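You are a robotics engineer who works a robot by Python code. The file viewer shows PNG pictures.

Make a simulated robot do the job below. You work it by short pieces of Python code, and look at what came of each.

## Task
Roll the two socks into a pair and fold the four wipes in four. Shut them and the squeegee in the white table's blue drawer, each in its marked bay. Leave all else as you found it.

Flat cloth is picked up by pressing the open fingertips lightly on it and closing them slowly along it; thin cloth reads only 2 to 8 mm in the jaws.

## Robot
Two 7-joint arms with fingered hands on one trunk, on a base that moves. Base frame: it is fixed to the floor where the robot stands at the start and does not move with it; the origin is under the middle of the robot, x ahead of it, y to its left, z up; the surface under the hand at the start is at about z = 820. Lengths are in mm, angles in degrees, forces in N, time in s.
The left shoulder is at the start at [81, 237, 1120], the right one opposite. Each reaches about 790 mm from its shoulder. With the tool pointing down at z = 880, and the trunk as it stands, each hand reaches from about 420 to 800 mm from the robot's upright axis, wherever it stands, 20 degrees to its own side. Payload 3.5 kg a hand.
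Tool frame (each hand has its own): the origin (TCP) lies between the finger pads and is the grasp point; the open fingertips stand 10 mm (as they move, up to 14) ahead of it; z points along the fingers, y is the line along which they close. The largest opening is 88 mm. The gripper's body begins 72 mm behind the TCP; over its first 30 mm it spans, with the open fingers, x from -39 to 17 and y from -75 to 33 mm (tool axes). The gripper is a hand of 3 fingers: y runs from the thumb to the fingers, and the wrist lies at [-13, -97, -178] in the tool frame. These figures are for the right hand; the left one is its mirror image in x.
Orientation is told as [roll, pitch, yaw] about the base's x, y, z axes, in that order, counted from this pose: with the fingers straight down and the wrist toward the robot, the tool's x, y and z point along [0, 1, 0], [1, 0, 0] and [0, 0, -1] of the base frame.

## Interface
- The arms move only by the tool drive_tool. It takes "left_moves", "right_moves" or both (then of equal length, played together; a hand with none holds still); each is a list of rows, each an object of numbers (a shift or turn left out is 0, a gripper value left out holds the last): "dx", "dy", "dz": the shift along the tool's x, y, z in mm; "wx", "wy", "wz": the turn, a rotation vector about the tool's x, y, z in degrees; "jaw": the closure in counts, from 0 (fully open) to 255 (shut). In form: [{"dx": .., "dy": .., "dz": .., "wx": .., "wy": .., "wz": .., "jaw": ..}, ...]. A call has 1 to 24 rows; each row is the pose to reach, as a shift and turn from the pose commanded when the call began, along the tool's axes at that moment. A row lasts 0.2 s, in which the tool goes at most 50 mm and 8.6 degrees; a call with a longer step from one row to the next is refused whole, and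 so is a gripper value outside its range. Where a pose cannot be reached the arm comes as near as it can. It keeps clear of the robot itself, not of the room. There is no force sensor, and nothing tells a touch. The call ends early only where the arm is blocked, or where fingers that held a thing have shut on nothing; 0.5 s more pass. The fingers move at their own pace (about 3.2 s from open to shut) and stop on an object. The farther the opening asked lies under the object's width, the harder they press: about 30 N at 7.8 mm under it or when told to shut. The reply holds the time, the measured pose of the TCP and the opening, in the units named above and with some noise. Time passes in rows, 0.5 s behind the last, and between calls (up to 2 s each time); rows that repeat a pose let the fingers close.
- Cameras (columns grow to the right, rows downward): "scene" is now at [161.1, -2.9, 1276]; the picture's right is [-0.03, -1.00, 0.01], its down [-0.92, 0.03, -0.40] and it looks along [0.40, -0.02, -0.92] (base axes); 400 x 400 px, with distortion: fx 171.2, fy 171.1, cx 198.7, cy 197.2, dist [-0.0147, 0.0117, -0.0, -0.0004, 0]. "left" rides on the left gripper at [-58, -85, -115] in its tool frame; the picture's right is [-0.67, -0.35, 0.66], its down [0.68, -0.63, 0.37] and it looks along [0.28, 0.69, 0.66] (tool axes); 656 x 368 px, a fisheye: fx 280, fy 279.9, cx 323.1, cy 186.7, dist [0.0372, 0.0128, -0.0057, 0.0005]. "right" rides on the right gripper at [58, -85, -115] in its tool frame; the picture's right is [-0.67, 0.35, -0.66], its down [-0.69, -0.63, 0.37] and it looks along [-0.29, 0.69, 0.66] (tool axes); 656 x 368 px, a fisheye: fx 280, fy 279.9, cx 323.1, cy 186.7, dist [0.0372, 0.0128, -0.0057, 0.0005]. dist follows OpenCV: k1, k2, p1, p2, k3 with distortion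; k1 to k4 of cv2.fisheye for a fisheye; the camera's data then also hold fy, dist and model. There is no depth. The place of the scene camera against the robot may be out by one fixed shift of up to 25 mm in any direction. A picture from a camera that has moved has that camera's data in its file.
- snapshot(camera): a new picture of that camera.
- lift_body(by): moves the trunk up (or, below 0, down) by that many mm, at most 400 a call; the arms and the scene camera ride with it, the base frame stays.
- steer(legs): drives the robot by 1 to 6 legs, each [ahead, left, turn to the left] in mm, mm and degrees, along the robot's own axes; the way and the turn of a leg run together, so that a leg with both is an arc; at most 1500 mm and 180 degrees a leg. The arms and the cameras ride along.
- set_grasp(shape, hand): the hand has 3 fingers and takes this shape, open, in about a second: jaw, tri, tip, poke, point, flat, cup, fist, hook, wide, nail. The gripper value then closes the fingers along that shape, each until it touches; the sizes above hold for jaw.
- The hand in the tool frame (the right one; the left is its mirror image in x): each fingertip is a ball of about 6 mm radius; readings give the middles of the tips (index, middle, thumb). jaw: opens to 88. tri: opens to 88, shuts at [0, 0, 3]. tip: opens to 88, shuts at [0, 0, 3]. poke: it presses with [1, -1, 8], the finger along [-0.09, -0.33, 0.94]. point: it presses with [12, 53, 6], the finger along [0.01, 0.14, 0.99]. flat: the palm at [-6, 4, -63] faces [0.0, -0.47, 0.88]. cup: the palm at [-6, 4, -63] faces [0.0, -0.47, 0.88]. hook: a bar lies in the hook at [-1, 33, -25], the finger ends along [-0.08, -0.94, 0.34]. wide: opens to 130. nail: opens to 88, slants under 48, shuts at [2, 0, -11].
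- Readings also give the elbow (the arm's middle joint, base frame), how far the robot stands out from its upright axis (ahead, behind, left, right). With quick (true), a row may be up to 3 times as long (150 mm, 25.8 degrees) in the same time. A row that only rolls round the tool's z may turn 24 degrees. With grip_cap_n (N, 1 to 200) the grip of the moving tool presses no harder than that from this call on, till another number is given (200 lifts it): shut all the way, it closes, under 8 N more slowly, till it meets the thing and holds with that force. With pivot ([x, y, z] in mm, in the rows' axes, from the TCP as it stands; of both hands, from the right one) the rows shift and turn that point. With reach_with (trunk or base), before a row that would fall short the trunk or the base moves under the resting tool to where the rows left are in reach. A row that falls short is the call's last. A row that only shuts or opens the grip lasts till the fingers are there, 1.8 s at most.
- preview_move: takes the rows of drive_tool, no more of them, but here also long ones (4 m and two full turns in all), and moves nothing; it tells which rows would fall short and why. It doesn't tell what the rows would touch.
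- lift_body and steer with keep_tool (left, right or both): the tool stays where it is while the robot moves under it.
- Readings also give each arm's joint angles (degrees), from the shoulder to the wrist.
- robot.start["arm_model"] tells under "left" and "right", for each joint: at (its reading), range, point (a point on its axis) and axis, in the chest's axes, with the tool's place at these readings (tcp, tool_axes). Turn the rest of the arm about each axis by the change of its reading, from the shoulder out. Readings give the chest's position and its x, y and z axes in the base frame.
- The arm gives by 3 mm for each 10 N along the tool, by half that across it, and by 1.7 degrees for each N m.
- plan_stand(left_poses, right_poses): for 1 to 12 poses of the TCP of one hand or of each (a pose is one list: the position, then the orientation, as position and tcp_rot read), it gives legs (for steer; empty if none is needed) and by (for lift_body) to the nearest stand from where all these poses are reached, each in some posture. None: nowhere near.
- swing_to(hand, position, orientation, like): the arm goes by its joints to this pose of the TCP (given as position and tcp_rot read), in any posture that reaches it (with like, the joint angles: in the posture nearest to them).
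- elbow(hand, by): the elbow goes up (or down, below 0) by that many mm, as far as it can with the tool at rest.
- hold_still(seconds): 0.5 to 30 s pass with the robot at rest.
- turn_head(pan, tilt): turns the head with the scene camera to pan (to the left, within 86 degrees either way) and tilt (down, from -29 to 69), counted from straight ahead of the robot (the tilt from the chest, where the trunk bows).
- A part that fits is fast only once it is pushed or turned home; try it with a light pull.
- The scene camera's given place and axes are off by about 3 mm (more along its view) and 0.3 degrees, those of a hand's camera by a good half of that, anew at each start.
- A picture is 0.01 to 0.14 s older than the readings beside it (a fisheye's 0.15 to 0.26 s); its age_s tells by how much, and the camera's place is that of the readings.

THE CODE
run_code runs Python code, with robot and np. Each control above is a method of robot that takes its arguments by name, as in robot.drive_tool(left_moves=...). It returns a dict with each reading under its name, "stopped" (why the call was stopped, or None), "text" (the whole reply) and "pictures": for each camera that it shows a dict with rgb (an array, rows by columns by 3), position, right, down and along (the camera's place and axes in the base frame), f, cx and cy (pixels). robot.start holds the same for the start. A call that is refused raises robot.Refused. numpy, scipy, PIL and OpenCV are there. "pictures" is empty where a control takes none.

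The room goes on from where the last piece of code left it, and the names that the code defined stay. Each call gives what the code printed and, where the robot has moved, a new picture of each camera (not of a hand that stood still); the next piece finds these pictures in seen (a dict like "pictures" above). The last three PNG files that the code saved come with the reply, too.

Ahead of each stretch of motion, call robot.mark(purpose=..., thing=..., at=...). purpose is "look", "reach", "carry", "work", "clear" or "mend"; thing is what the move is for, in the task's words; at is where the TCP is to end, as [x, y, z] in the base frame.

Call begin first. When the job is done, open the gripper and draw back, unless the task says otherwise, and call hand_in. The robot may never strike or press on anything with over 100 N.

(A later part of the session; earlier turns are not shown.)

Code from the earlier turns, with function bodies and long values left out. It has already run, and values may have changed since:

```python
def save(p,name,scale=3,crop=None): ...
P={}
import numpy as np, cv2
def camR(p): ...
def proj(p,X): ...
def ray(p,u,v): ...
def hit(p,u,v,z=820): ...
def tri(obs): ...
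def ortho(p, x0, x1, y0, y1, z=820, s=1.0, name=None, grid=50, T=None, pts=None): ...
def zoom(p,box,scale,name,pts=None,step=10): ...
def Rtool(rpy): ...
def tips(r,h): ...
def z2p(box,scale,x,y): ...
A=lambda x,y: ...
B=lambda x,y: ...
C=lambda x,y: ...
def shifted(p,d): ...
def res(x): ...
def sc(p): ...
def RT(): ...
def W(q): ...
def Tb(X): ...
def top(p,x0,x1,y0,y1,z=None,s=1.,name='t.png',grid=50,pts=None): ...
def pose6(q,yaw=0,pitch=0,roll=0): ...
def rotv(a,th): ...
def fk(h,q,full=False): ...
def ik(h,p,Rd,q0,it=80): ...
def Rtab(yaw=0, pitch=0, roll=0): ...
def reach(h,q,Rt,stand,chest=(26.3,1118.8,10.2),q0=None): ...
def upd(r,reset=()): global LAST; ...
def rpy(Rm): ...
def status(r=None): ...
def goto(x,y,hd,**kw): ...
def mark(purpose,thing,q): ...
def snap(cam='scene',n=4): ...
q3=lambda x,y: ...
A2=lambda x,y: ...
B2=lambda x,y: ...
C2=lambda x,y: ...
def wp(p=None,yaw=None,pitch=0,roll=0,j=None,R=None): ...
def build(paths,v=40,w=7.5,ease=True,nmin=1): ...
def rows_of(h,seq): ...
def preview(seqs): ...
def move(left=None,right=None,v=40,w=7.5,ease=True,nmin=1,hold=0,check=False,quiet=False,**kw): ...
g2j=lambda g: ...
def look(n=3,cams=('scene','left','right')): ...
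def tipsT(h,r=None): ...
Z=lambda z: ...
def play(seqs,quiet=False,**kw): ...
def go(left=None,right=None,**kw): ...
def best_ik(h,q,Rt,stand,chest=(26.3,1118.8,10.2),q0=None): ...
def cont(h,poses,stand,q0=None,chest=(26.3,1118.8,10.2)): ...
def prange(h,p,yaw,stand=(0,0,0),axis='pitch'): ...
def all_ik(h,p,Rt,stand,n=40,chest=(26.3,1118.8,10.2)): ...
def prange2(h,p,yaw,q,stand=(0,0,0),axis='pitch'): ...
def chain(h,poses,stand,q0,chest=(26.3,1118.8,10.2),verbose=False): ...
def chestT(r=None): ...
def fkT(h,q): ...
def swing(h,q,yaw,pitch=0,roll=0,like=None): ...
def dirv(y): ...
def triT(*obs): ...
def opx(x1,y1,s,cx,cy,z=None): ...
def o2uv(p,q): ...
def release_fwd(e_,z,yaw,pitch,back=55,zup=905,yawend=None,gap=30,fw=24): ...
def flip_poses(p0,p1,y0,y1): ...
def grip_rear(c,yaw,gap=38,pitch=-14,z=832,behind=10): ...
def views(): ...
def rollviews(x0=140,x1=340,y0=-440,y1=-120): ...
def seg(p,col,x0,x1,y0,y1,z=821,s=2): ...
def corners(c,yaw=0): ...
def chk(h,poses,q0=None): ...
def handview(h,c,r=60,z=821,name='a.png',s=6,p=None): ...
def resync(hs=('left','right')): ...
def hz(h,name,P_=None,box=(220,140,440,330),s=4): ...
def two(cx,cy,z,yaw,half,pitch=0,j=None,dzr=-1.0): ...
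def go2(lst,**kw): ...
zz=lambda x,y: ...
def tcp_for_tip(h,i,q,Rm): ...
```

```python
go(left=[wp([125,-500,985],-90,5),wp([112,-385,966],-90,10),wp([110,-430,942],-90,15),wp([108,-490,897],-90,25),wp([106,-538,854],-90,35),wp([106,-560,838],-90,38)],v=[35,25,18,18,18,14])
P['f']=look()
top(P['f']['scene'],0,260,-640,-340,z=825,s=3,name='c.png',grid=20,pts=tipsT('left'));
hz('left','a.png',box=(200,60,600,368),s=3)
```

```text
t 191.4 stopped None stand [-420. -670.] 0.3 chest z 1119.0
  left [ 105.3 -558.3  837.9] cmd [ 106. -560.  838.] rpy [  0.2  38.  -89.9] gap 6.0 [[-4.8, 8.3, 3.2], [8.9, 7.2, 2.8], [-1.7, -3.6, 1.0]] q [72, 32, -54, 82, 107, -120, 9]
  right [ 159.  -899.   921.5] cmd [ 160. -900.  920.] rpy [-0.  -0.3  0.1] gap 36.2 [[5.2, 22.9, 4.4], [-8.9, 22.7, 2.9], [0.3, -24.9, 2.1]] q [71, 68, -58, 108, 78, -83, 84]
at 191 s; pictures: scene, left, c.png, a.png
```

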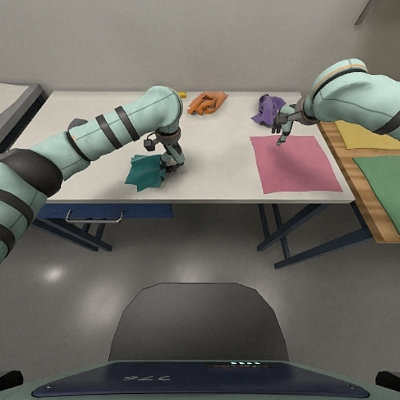

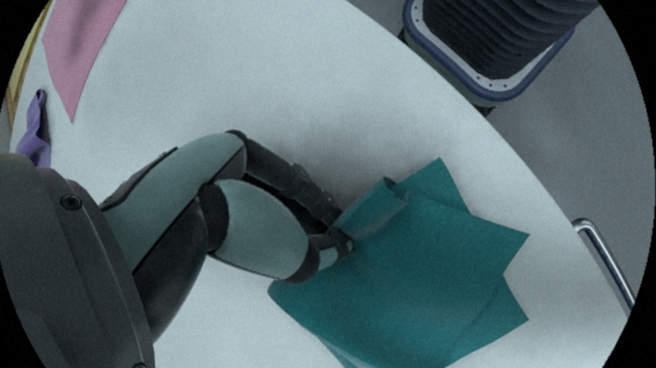

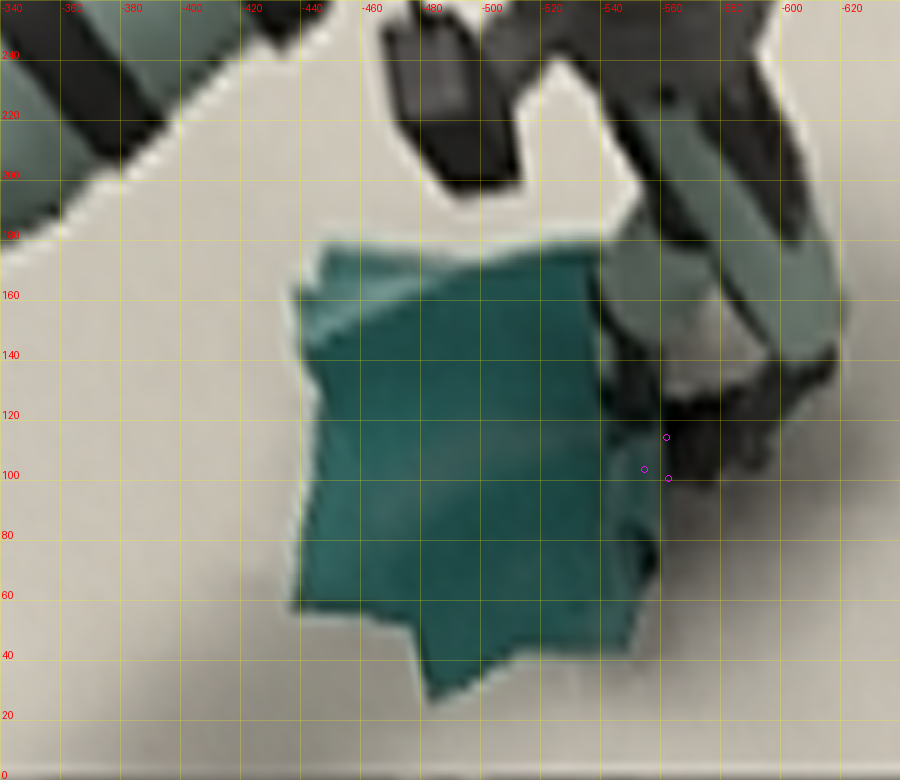

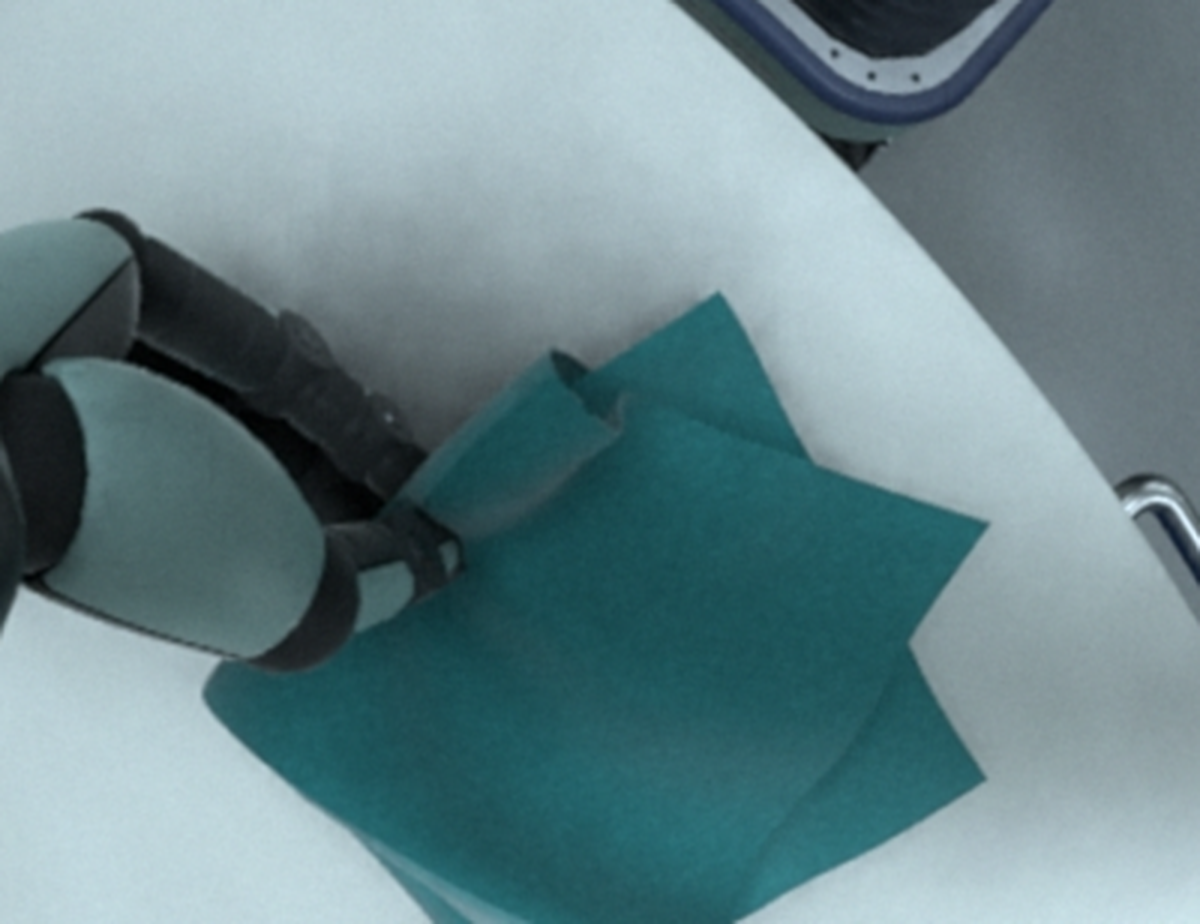

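```python
mark('clear','teal wipe',[150,-600,915])
go(left=[wp([106,-562,843],-90,30,j=g2j(28))],ease=False,hold=1,quiet=True)
go(left=[wp([106,-588,852],-90,24,j=g2j(34)),wp([112,-592,890],-80,10),wp([150,-590,915],-50,0)],v=25)
P['f']=look()
top(P['f']['scene'],0,260,-640,-340,z=825,s=3,name='c.png',grid=20);
save(P['f']['left'],'a.png',2)
```

```text
t 196.1 stopped None stand [-420. -670.] 0.3 chest z 1118.0
  left [ 149.7 -588.4  915.1] cmd [ 150. -590.  915.] rpy [  0.1  -0.1 -49.9] gap 34.1 [[-5.4, 23.6, 3.3], [9.0, 23.1, 2.9], [0.0, -23.2, 1.8]] q [61, 37, -32, 96, 88, -93, 29]
  right [ 159.1 -898.9  921.6] cmd [ 160. -900.  920.] rpy [-0.  -0.3  0.1] gap 36.2 [[5.2, 22.9, 4.4], [-8.9, 22.7, 2.9], [0.3, -24.9, 2.1]] q [72, 68, -58, 108, 78, -83, 84]
at 196 s; pictures: scene, left, c.png, a.png
```

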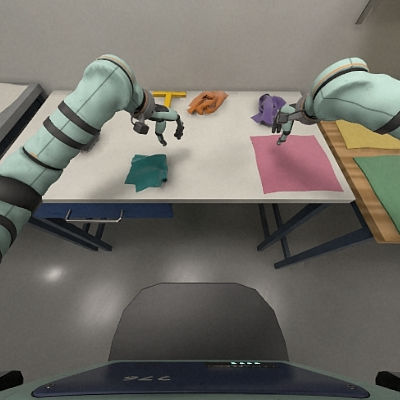

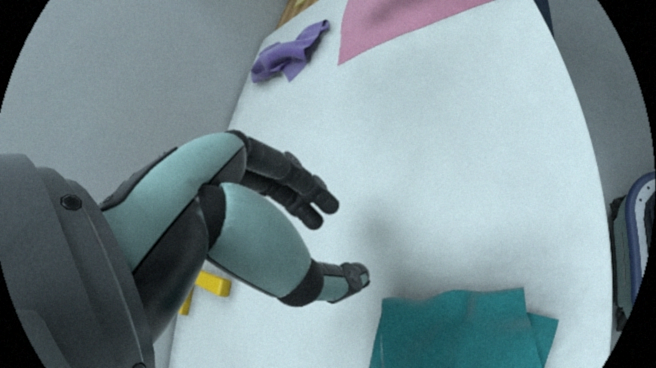

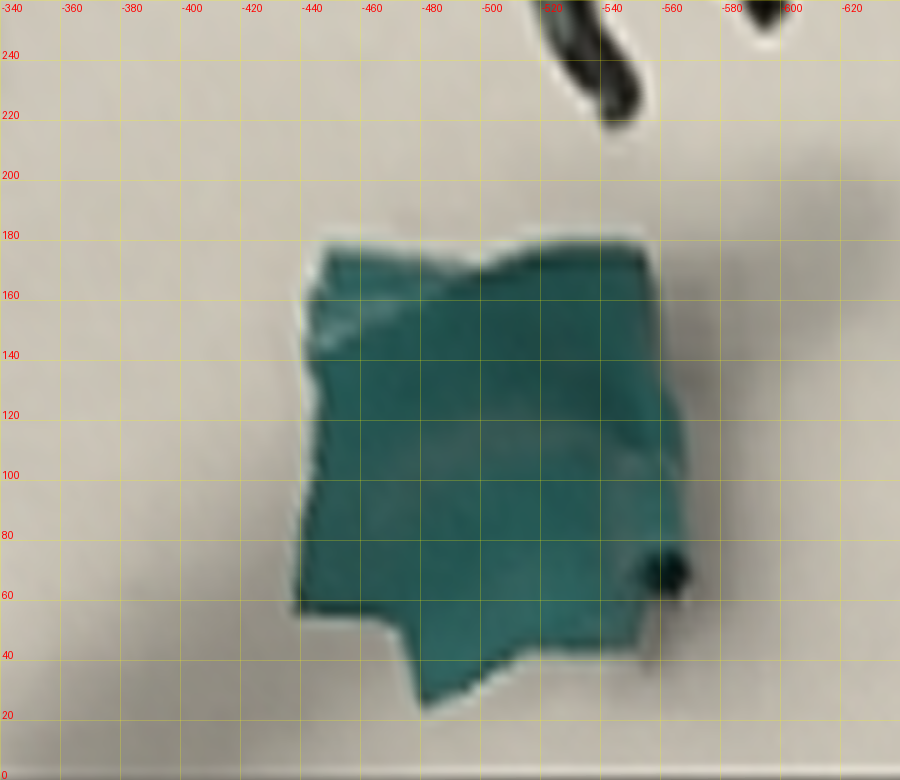

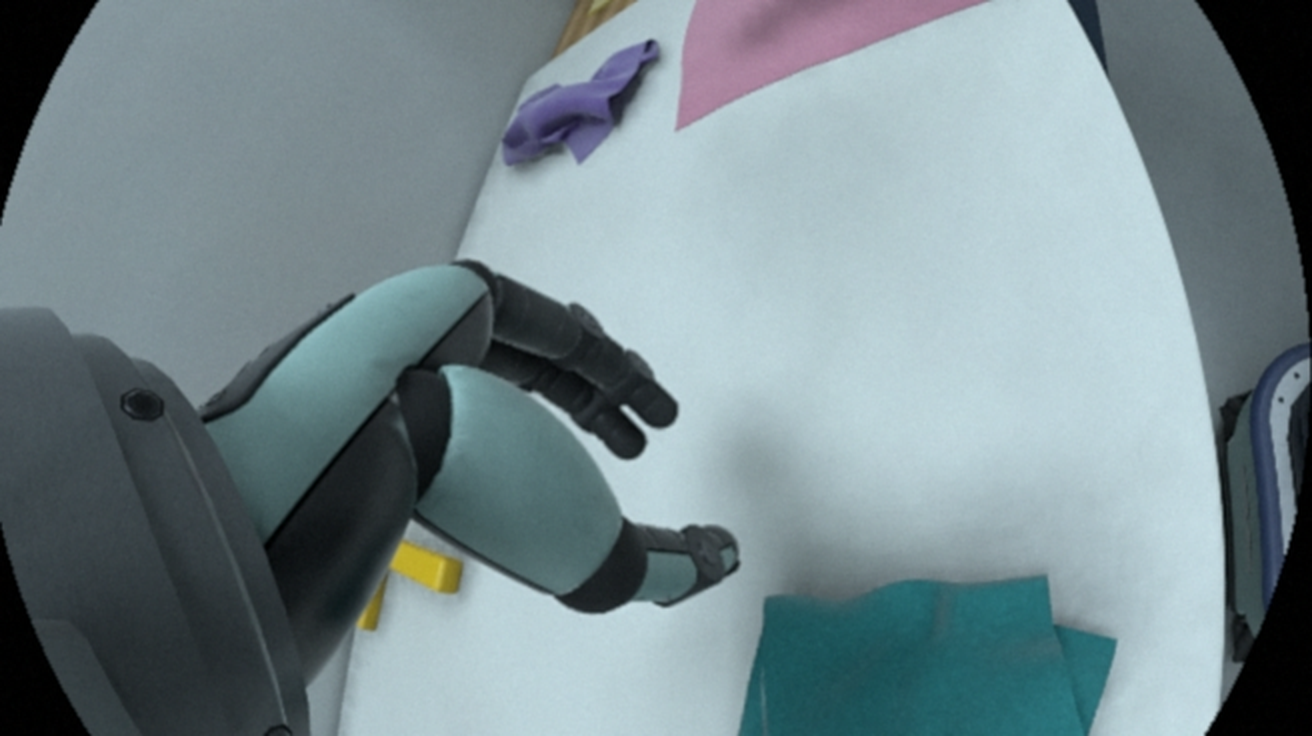

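```python
def settle():
    r=robot.hold_still(seconds=0.6); upd(r,('left','right')); return r
def ray_at(p,u,v,axis,val):
    d=ray(sc(p),u,v)@RT(); p0=Tb(sc(p)['position']); return np.round(p0+d*(val-p0[axis])/d[axis])
print('shelf wall end',ray_at(P['R'],*q3(695,180),0,590))
zs=ray_at(P['R'],*q3(695,180),0,590)[2]; print('shelf front corner',ray_at(P['R'],*q3(848,235),2,zs))
mark('reach','pink wipe',[258,-880,850])
goto(-415,-970,0); settle(); status()
P['g']=look()
top(P['g']['scene'],-30,600,-1200,-600,z=821,s=1.8,name='a.png',grid=50);
for cam in('scene','left','right'):
    c=seg(P['g'][cam],'pink',-20,330,-1140,-830)
    if c is not None: print(cam,corners(c))
```

```text
shelf wall end [  590. -1194.  1166.]
shelf front corner [  285. -1196.  1166.]
t 199.2 stopped None stand [-409. -976.] -0.3 chest z 1118.0
  left [ 153.5 -895.9  914.8] cmd [ 153.5 -895.9  914.8] rpy [  0.2  -0.1 -50.4] gap 34.1 [[-5.4, 23.6, 3.3], [9.0, 23.1, 2.9], [0.0, -23.2, 1.8]] q [61, 37, -32, 96, 88, -92, 29]
  right [  160.8 -1206.5   921.4] cmd [  160.8 -1206.5   921.4] rpy [ 0.  -0.3 -0.3] gap 36.2 [[5.2, 22.9, 4.4], [-8.9, 22.7, 2.9], [0.3, -24.9, 2.1]] q [72, 68, -58, 108, 78, -83, 84]
scene {'FL': array([ 274.5, -863. ]), 'FR': array([  280.5, -1105. ]), 'NL': array([  27.5, -868. ]), 'NR': array([   33., -1111.])}
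left {'FL': array([ 263.5, -896.5]), 'FR': array([  280.5, -1112.5]), 'NL': array([  20.5, -867. ]), 'NR': array([   31. , -1117.5])}
right {'FL': array([ 276.5, -915.5]), 'FR': array([  281. , -1107.5]), 'NL': array([ 170., -920.]), 'NR': array([   33. , -1115.5])}
at 199 s; pictures: scene, right, left, a.png
```

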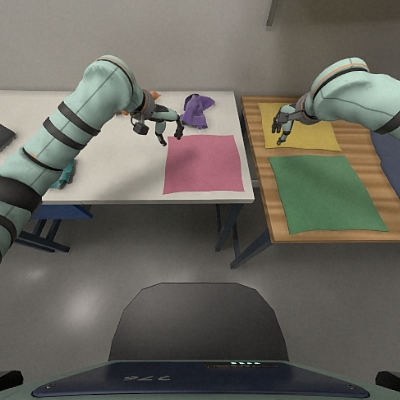

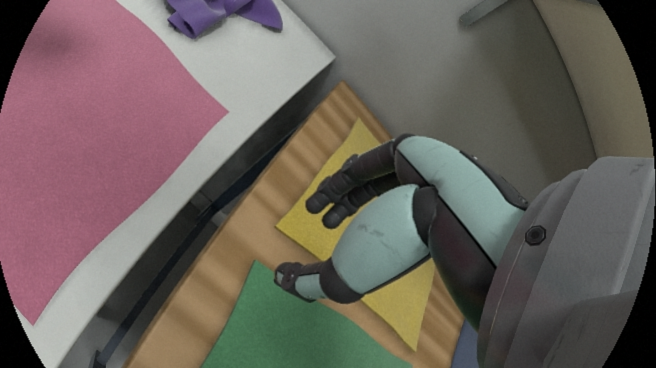

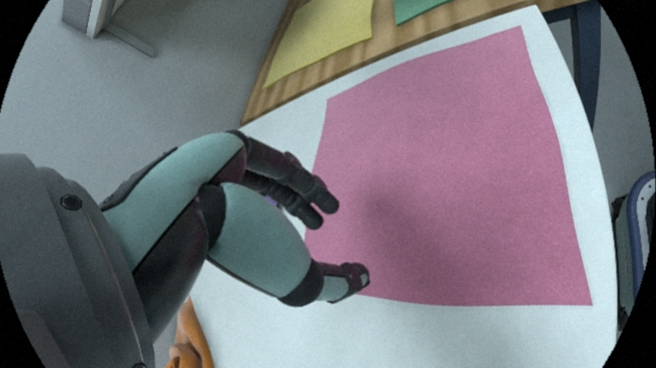

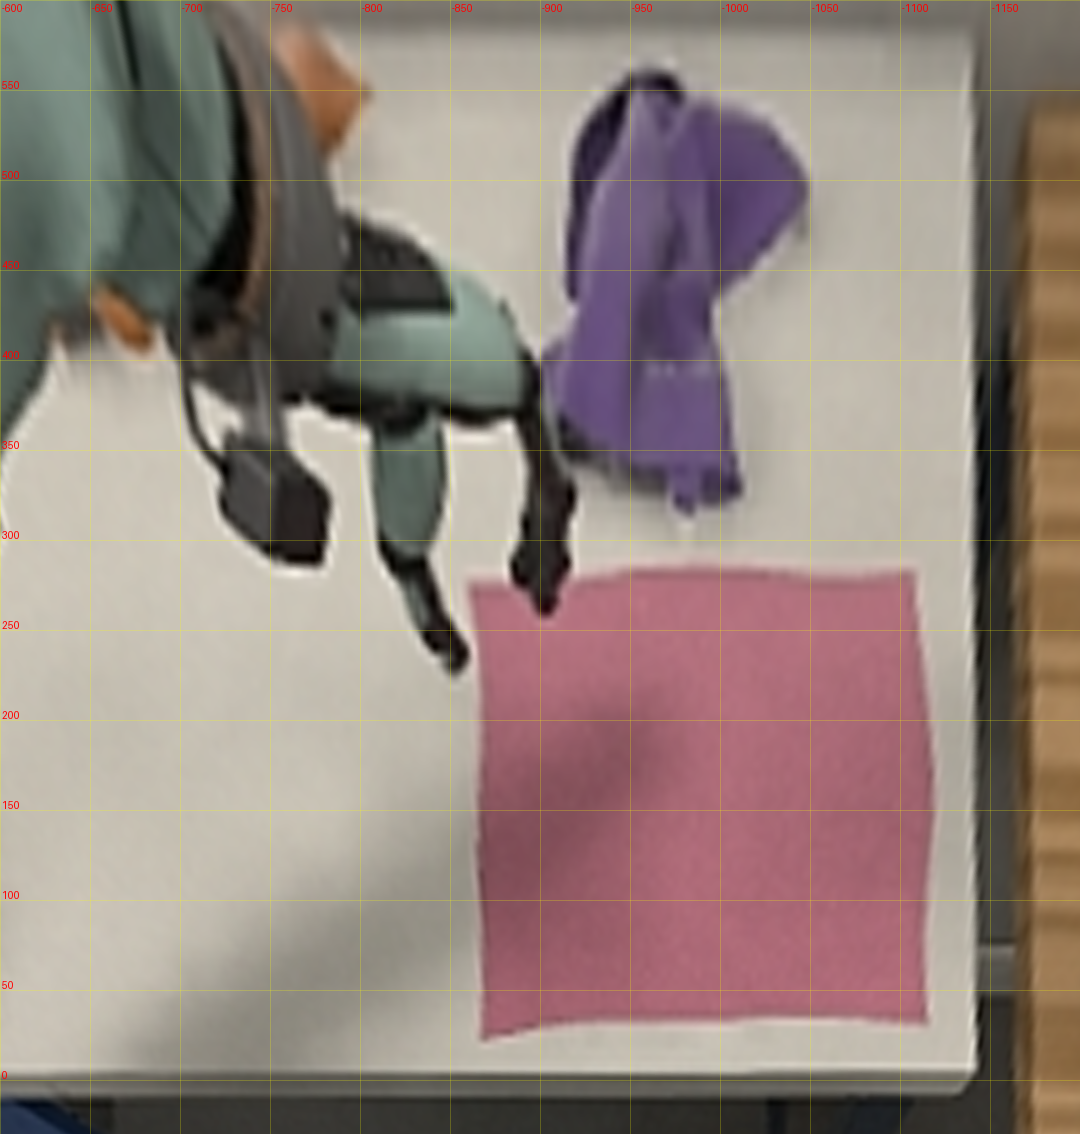

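```python
go([wp([220,-885,890],-15,j=g2j(30)),wp([248,-882,850],1,j=g2j(30))],[wp([225,-1120,895],0,j=g2j(30)),wp([254,-1087,850],1,j=g2j(30))],v=30)
pl=handview('left',(250,-880),name='a.png'); pr=handview('right',(255,-1090),name='b.png'); print(tipsT('left'),tipsT('right'))
```

```text
t 201.5 stopped None stand [-409. -976.] -0.3 chest z 1118.0
  left [ 248.  -881.8  849.9] cmd [ 248. -882.  850.] rpy [-0.2 -0.2  0.8] gap 30.7 [[-5.4, 21.4, 2.5], [9.1, 21.1, 2.8], [0.2, -22.2, 2.4]] q [66, 26, -39, 74, 54, -92, 74]
  right [  253.5 -1086.1   849.7] cmd [  254. -1087.   850.] rpy [-0.   0.2  1.2] gap 30.5 [[5.1, 20.7, 3.3], [-9.7, 21.6, 3.1], [0.1, -20.7, 2.5]] q [77, 37, -63, 74, 67, -77, 78]
[[ 269.48514157 -886.88416348  847.4935798 ]
 [ 268.98396062 -872.39088385  847.14192213]
 [ 225.81118371 -881.89314571  847.42183866]] [[  274.05903748 -1080.55926123   846.32776362]
 [  275.2694804  -1095.33715266   846.52462082]
 [  232.77587336 -1086.42511707   847.27227172]]
at 202 s; pictures: scene, right, left, a.png, b.png
```

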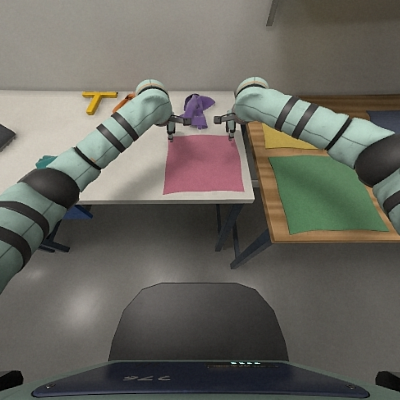

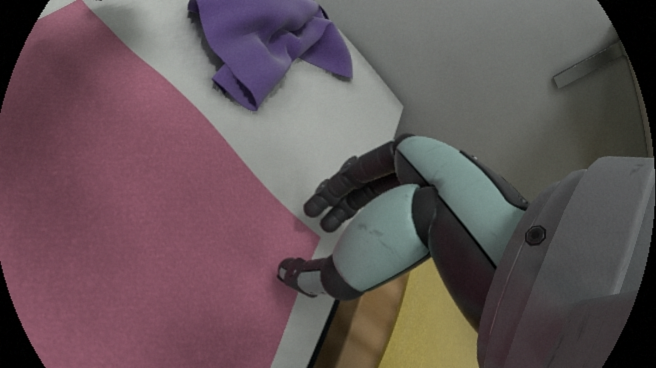

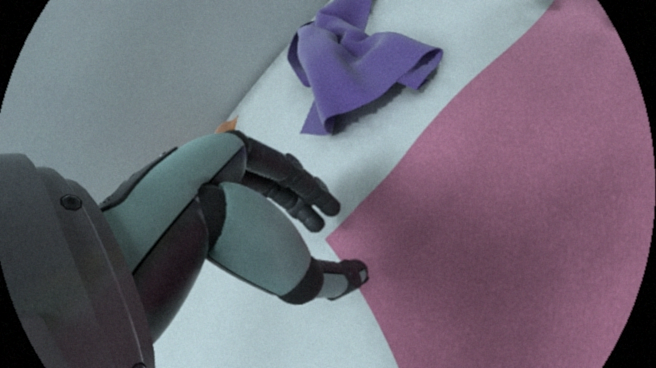

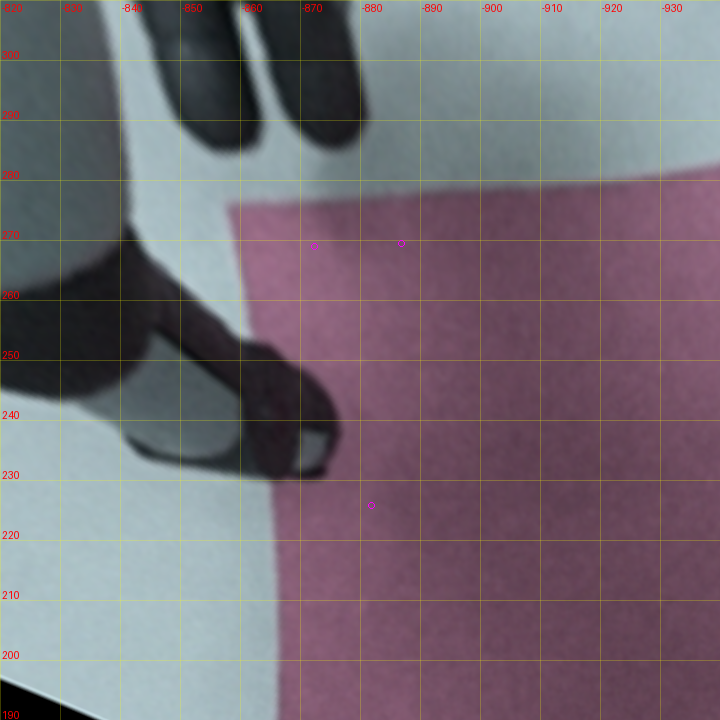

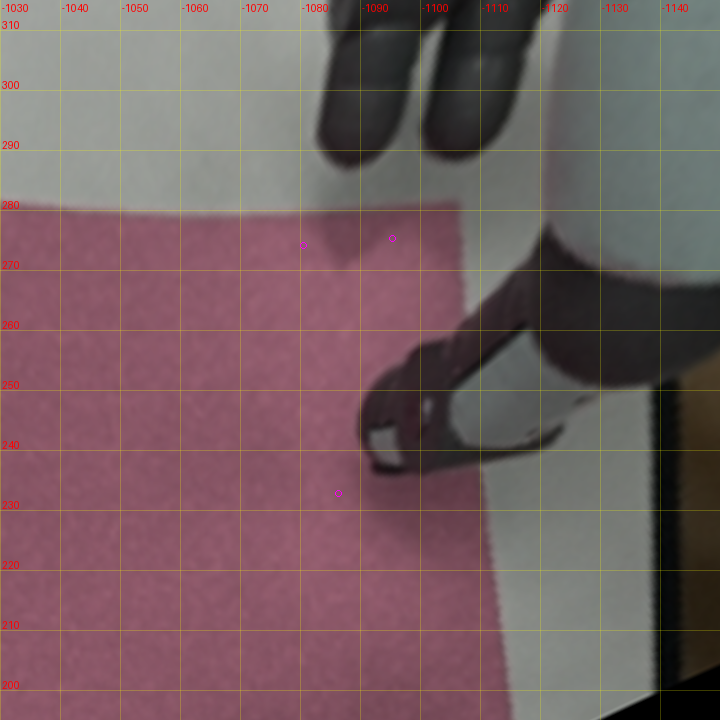

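```python
go([wp([248,-882,826],1,1)],[wp([254,-1088,824.5],1,1)],v=12)
go([wp(j=255)],[wp(j=255)],ease=False,grip_cap_n=14)
P['g']=look()
hz('left','a.png',P['g']); hz('right','b.png',P['g'])
print(corners(seg(P['g']['scene'],'pink',-20,330,-1140,-830)))
```

```text
t 202.8 stopped None stand [-409. -976.] -0.3 chest z 1118.5
  left [ 248.1 -882.4  830.5] cmd [ 248. -882.  826.] rpy [-0.3  0.4  0.8] gap 31.2 [[-5.6, 22.2, 2.6], [9.1, 21.1, 2.8], [-0.3, -21.4, 1.1]] q [65, 24, -40, 71, 52, -88, 72]
  right [  253.7 -1087.6   828.9] cmd [  254.  -1088.    824.5] rpy [-0.   0.6  1.2] gap 31.0 [[5.1, 20.7, 3.3], [-9.7, 21.6, 3.1], [0.1, -20.7, 2.5]] q [76, 35, -63, 70, 65, -74, 76]
t 204.7 stopped None stand [-410. -976.] -0.3 chest z 1118.2
  left [ 248.  -882.1  829.9] cmd [ 248. -882.  826.] rpy [-0.3  0.6  0.8] gap 8.6 [[-5.4, 10.3, 2.2], [9.2, 6.3, 2.0], [-2.1, -2.0, 0.7]] q [65, 24, -40, 71, 52, -89, 72]
  right [  253.5 -1087.7   827.7] cmd [  254.  -1088.    824.5] rpy [0.  0.9 1.2] gap 9.6 [[5.1, 7.8, 2.0], [-9.1, 8.9, 2.2], [2.1, -3.7, 0.3]] q [76, 35, -63, 70, 65, -74, 75]
{'FL': array([ 267.5, -885.5]), 'FR': array([  270., -1108.]), 'NL': array([  49. , -864.5]), 'NR': array([   51., -1108.])}
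at 205 s; pictures: scene, right, left, a.png, b.png
```

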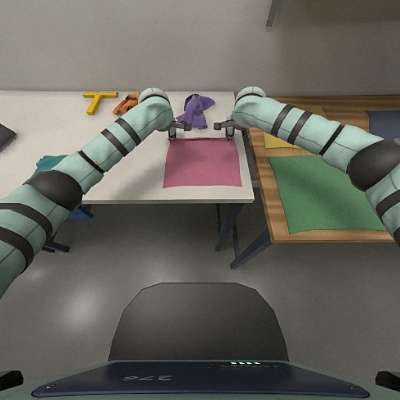

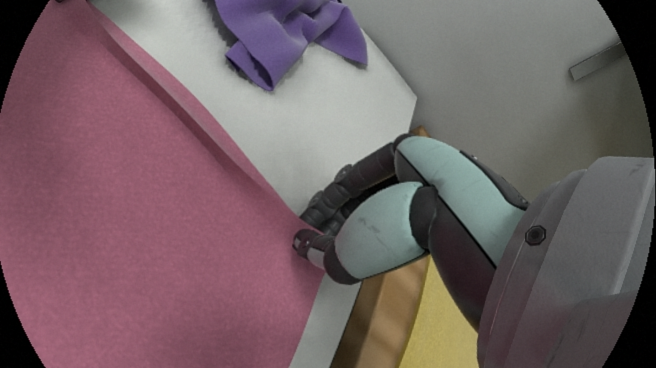

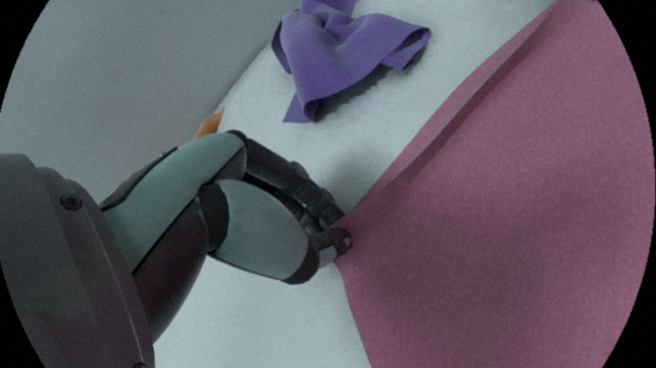

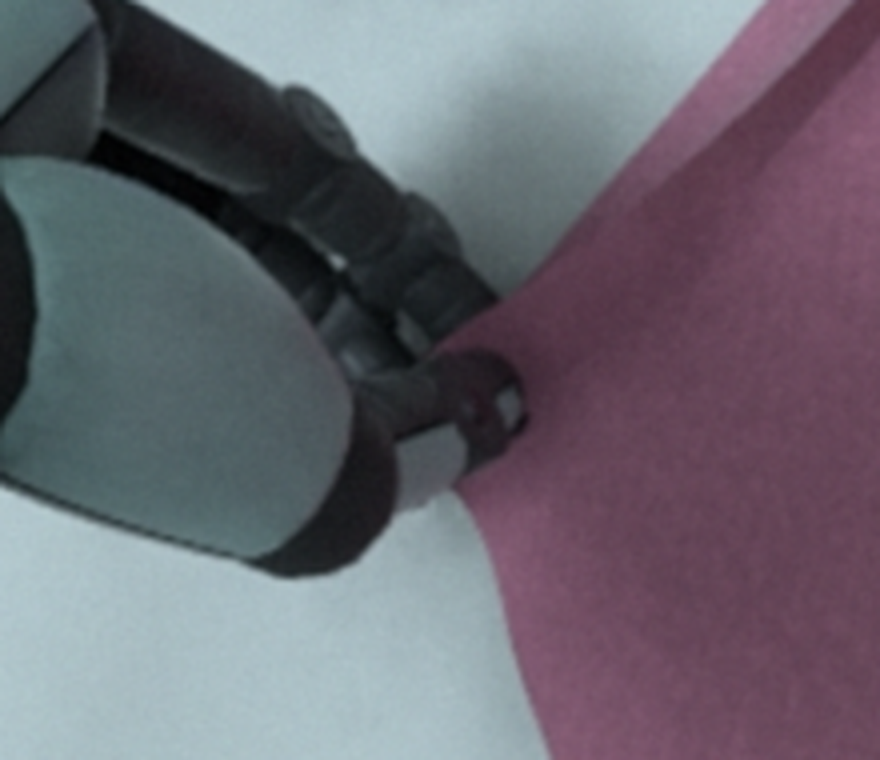

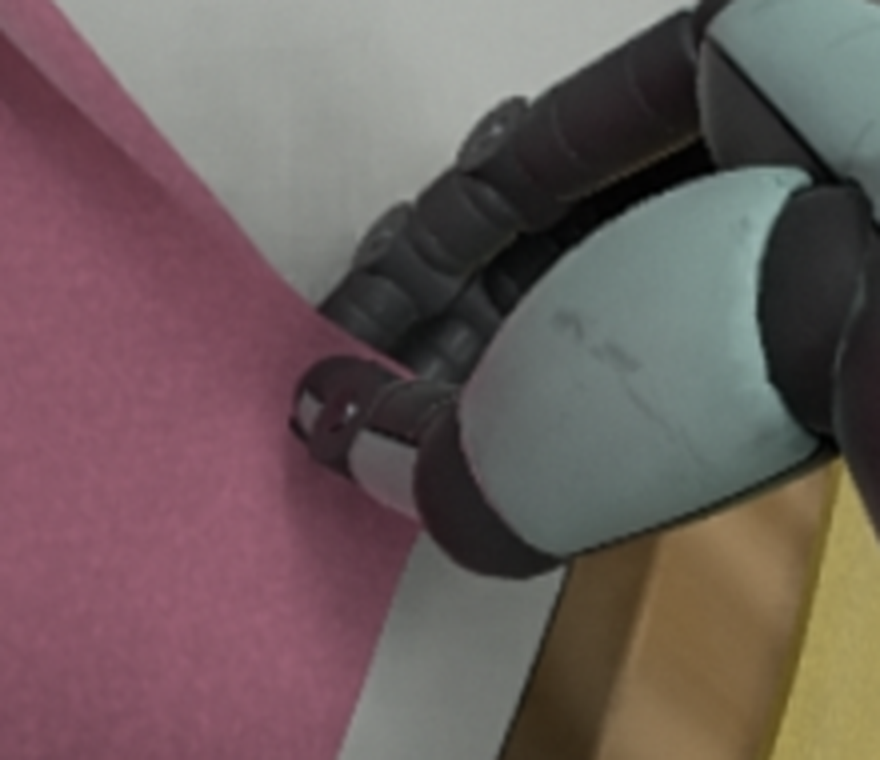

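```python
mark('work','fold pink wipe in half',[97,-985,836])
go2([two(240,-985,845,1,103,0),two(208,-985,878,1,103,-6),two(170,-985,900,1,103,-14),two(130,-985,886,1,103,-24),two(106,-985,858,1,103,-32),two(99,-985,838,1,103,-36)],v=16)
P['g']=look()
top(P['g']['scene'],0,260,-1150,-820,z=823,s=3,name='c.png',grid=20);
```

```text
t 208.8 stopped None stand [-409. -976.] -0.3 chest z 1118.2
  left [  97.1 -881.7  838.4] cmd [  97.2 -882.   838. ] rpy [  0.1 -36.2   0.9] gap 4.3 [[-4.6, 10.1, 2.7], [9.2, 4.1, 2.2], [-1.8, -0.2, -0.5]] q [39, 36, -57, 121, 2, -97, 106]
  right [  101.  -1088.5   836.5] cmd [  100.8 -1088.    837. ] rpy [ -0.  -36.    1.3] gap 2.2 [[5.7, 7.1, 3.1], [-9.5, 5.5, 2.2], [2.2, -2.7, 1.2]] q [54, 48, -74, 122, 10, -99, 124]
at 209 s; pictures: scene, right, left, c.png
```

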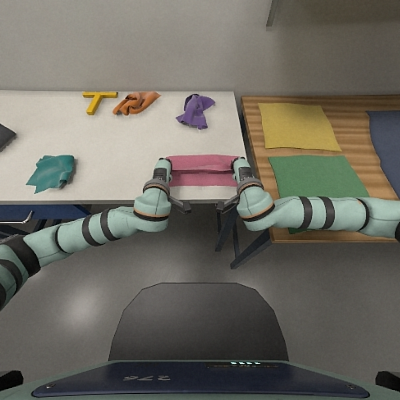

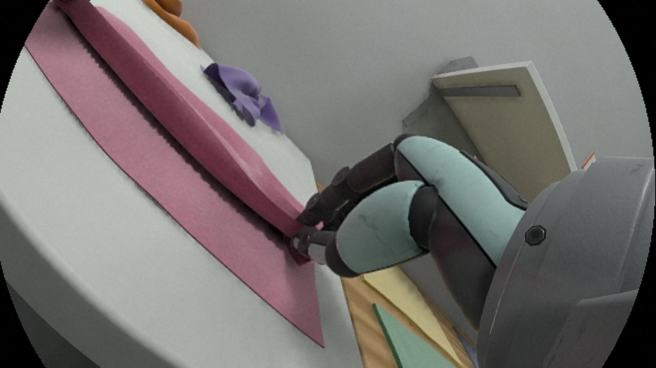

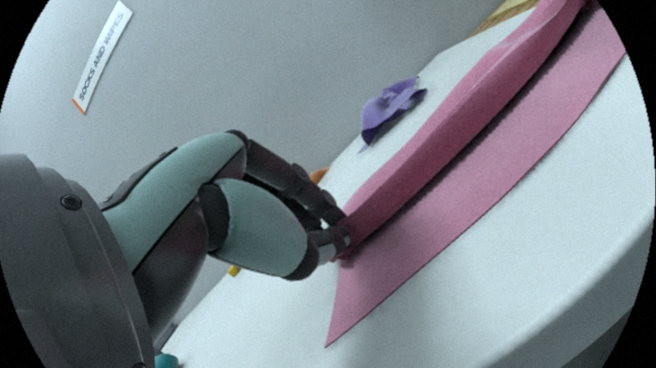

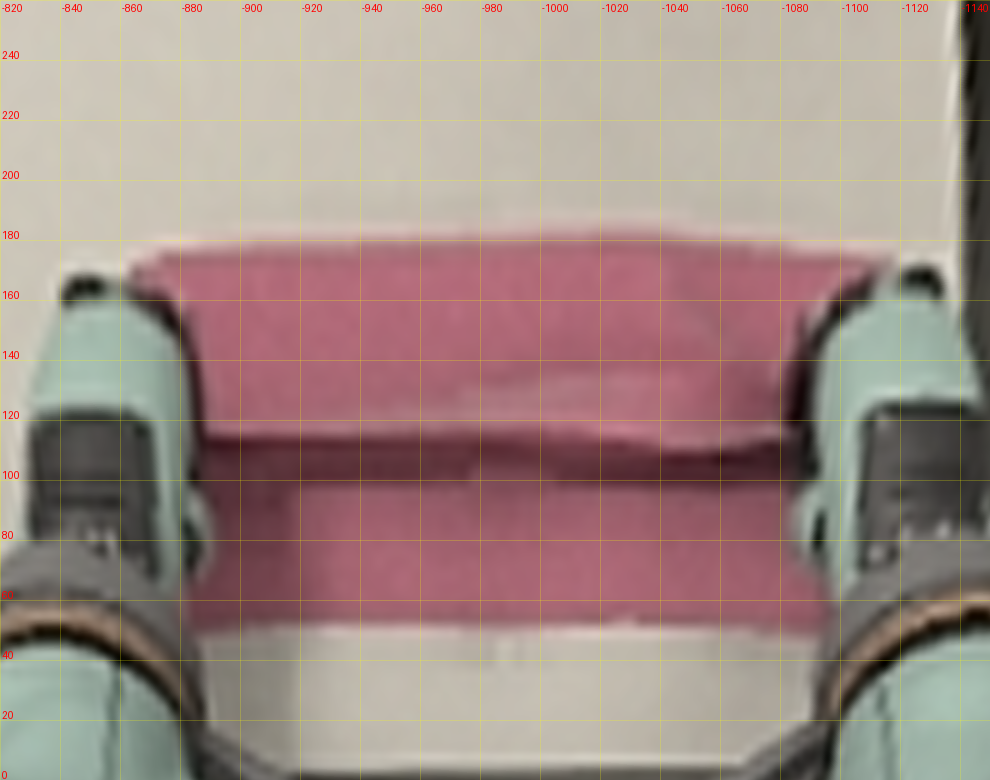

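```python
go2([two(97,-985,841,1,103,-36,j=g2j(24))],ease=False,hold=2)
P['g']=look()
top(P['g']['scene'],0,260,-1150,-820,z=823,s=3,name='c.png',grid=20);
hz('left','a.png',P['g'],box=(280,0,640,368),s=2.5); hz('right','b.png',P['g'],box=(20,0,380,368),s=2.5)
```

```text
t 211.5 stopped None stand [-409. -976.] -0.3 chest z 1118.3
  left [  94.6 -882.3  841.2] cmd [  95.2 -882.   841. ] rpy [  0.  -36.2   0.9] gap 23.8 [[-5.1, 18.0, 2.8], [9.0, 17.9, 3.8], [0.3, -18.0, 1.7]] q [39, 36, -57, 122, 2, -98, 106]
  right [   98.6 -1088.8   839.9] cmd [   98.8 -1088.    840. ] rpy [ -0.  -36.    1.2] gap 22.8 [[5.1, 18.2, 2.6], [-8.8, 18.4, 3.6], [0.4, -18.2, 2.9]] q [54, 48, -74, 123, 10, -99, 124]
at 212 s; pictures: scene, right, left, c.png, a.png, b.png
```

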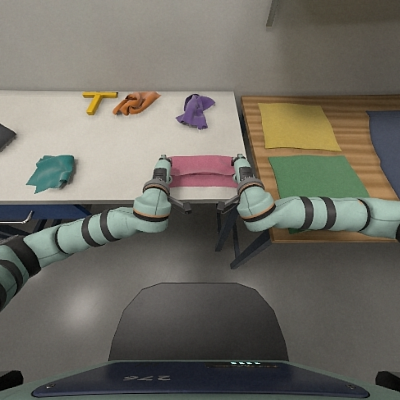

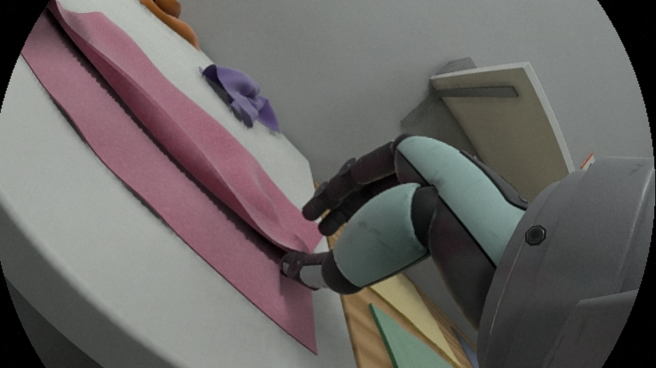

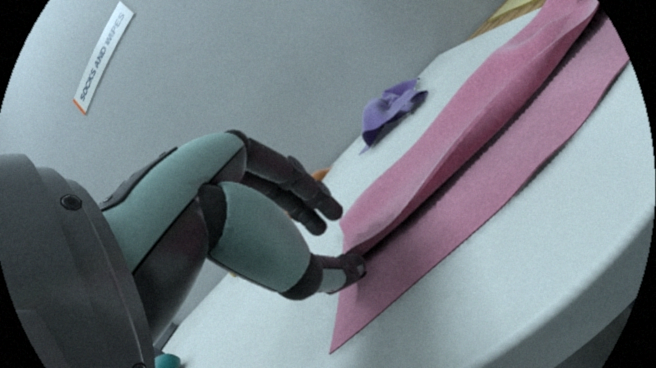

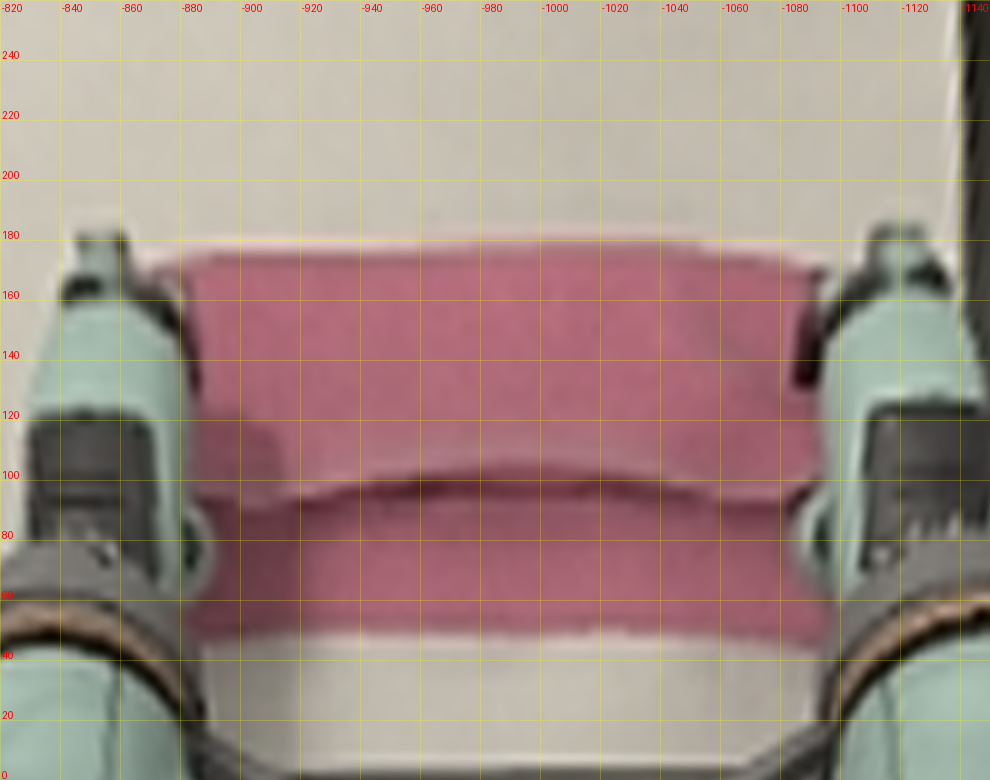

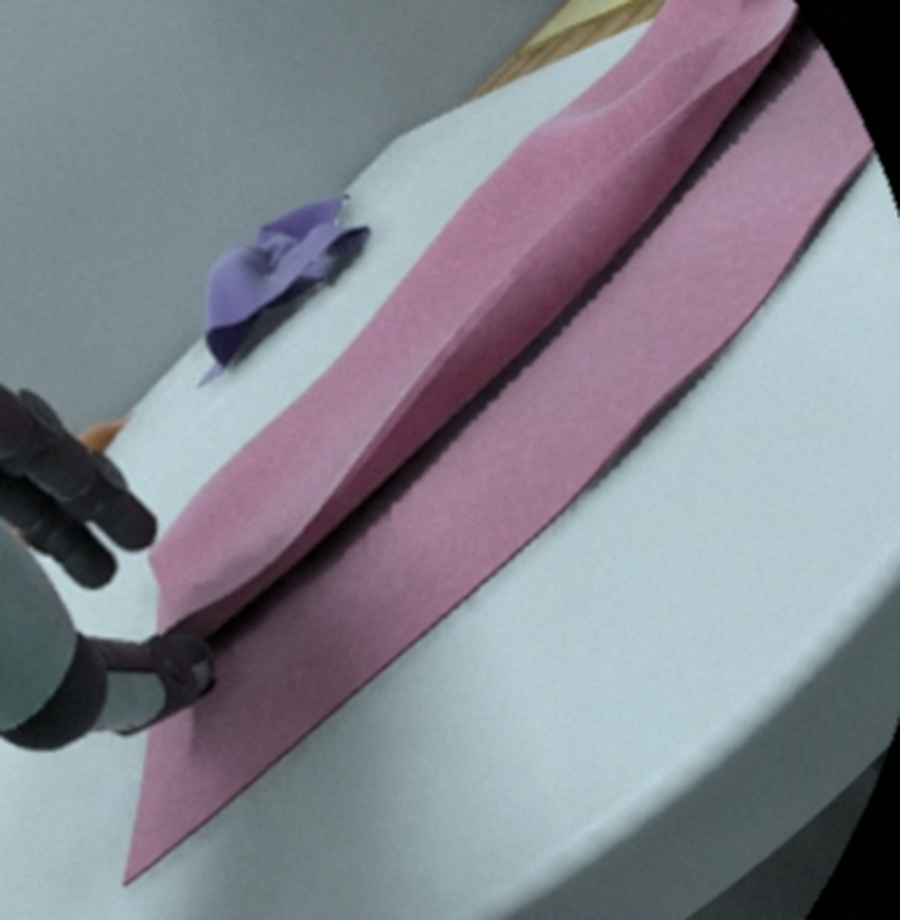

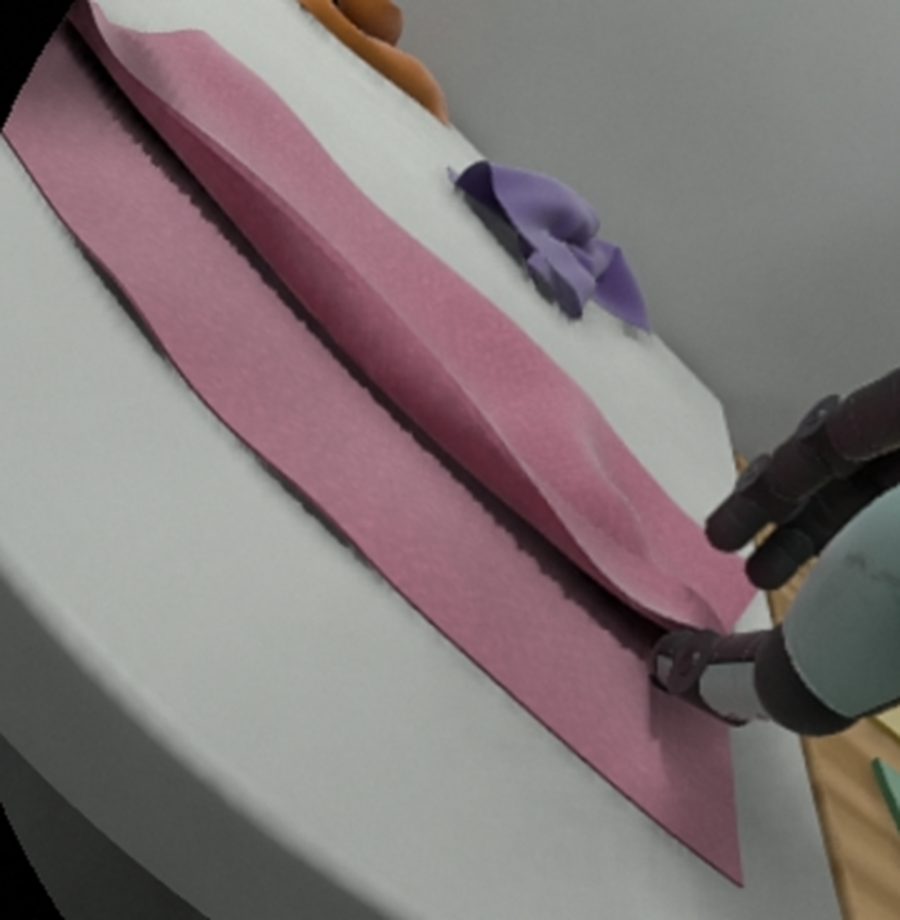

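```python
go2([two(90,-985,856,1,103,-28),two(112,-985,868,1,100,8,j=g2j(24))],v=20)
P['g']=look()
top(P['g']['scene'],0,260,-1150,-820,z=826,s=3,name='c.png',grid=20);
hz('left','a.png',P['g'],box=(280,0,640,368),s=2.5); hz('right','b.png',P['g'],box=(20,0,380,368),s=2.5)
```

```text
t 213.4 stopped None stand [-409. -976.] -0.3 chest z 1117.8
  left [ 109.9 -884.8  867.8] cmd [ 110.3 -885.   868. ] rpy [-0.1  7.9  0.7] gap 24.0 [[-5.1, 18.0, 2.8], [9.0, 17.9, 3.8], [0.0, -18.6, 3.2]] q [50, 21, -28, 107, 71, -135, 97]
  right [  113.5 -1085.1   866.6] cmd [  113.7 -1085.    867. ] rpy [0.2 8.4 1. ] gap 24.5 [[5.1, 18.2, 2.6], [-8.8, 18.4, 3.6], [-0.1, -18.2, 2.8]] q [71, 48, -60, 108, 80, -101, 102]
at 213 s; pictures: scene, right, left, c.png, a.png, b.png
```

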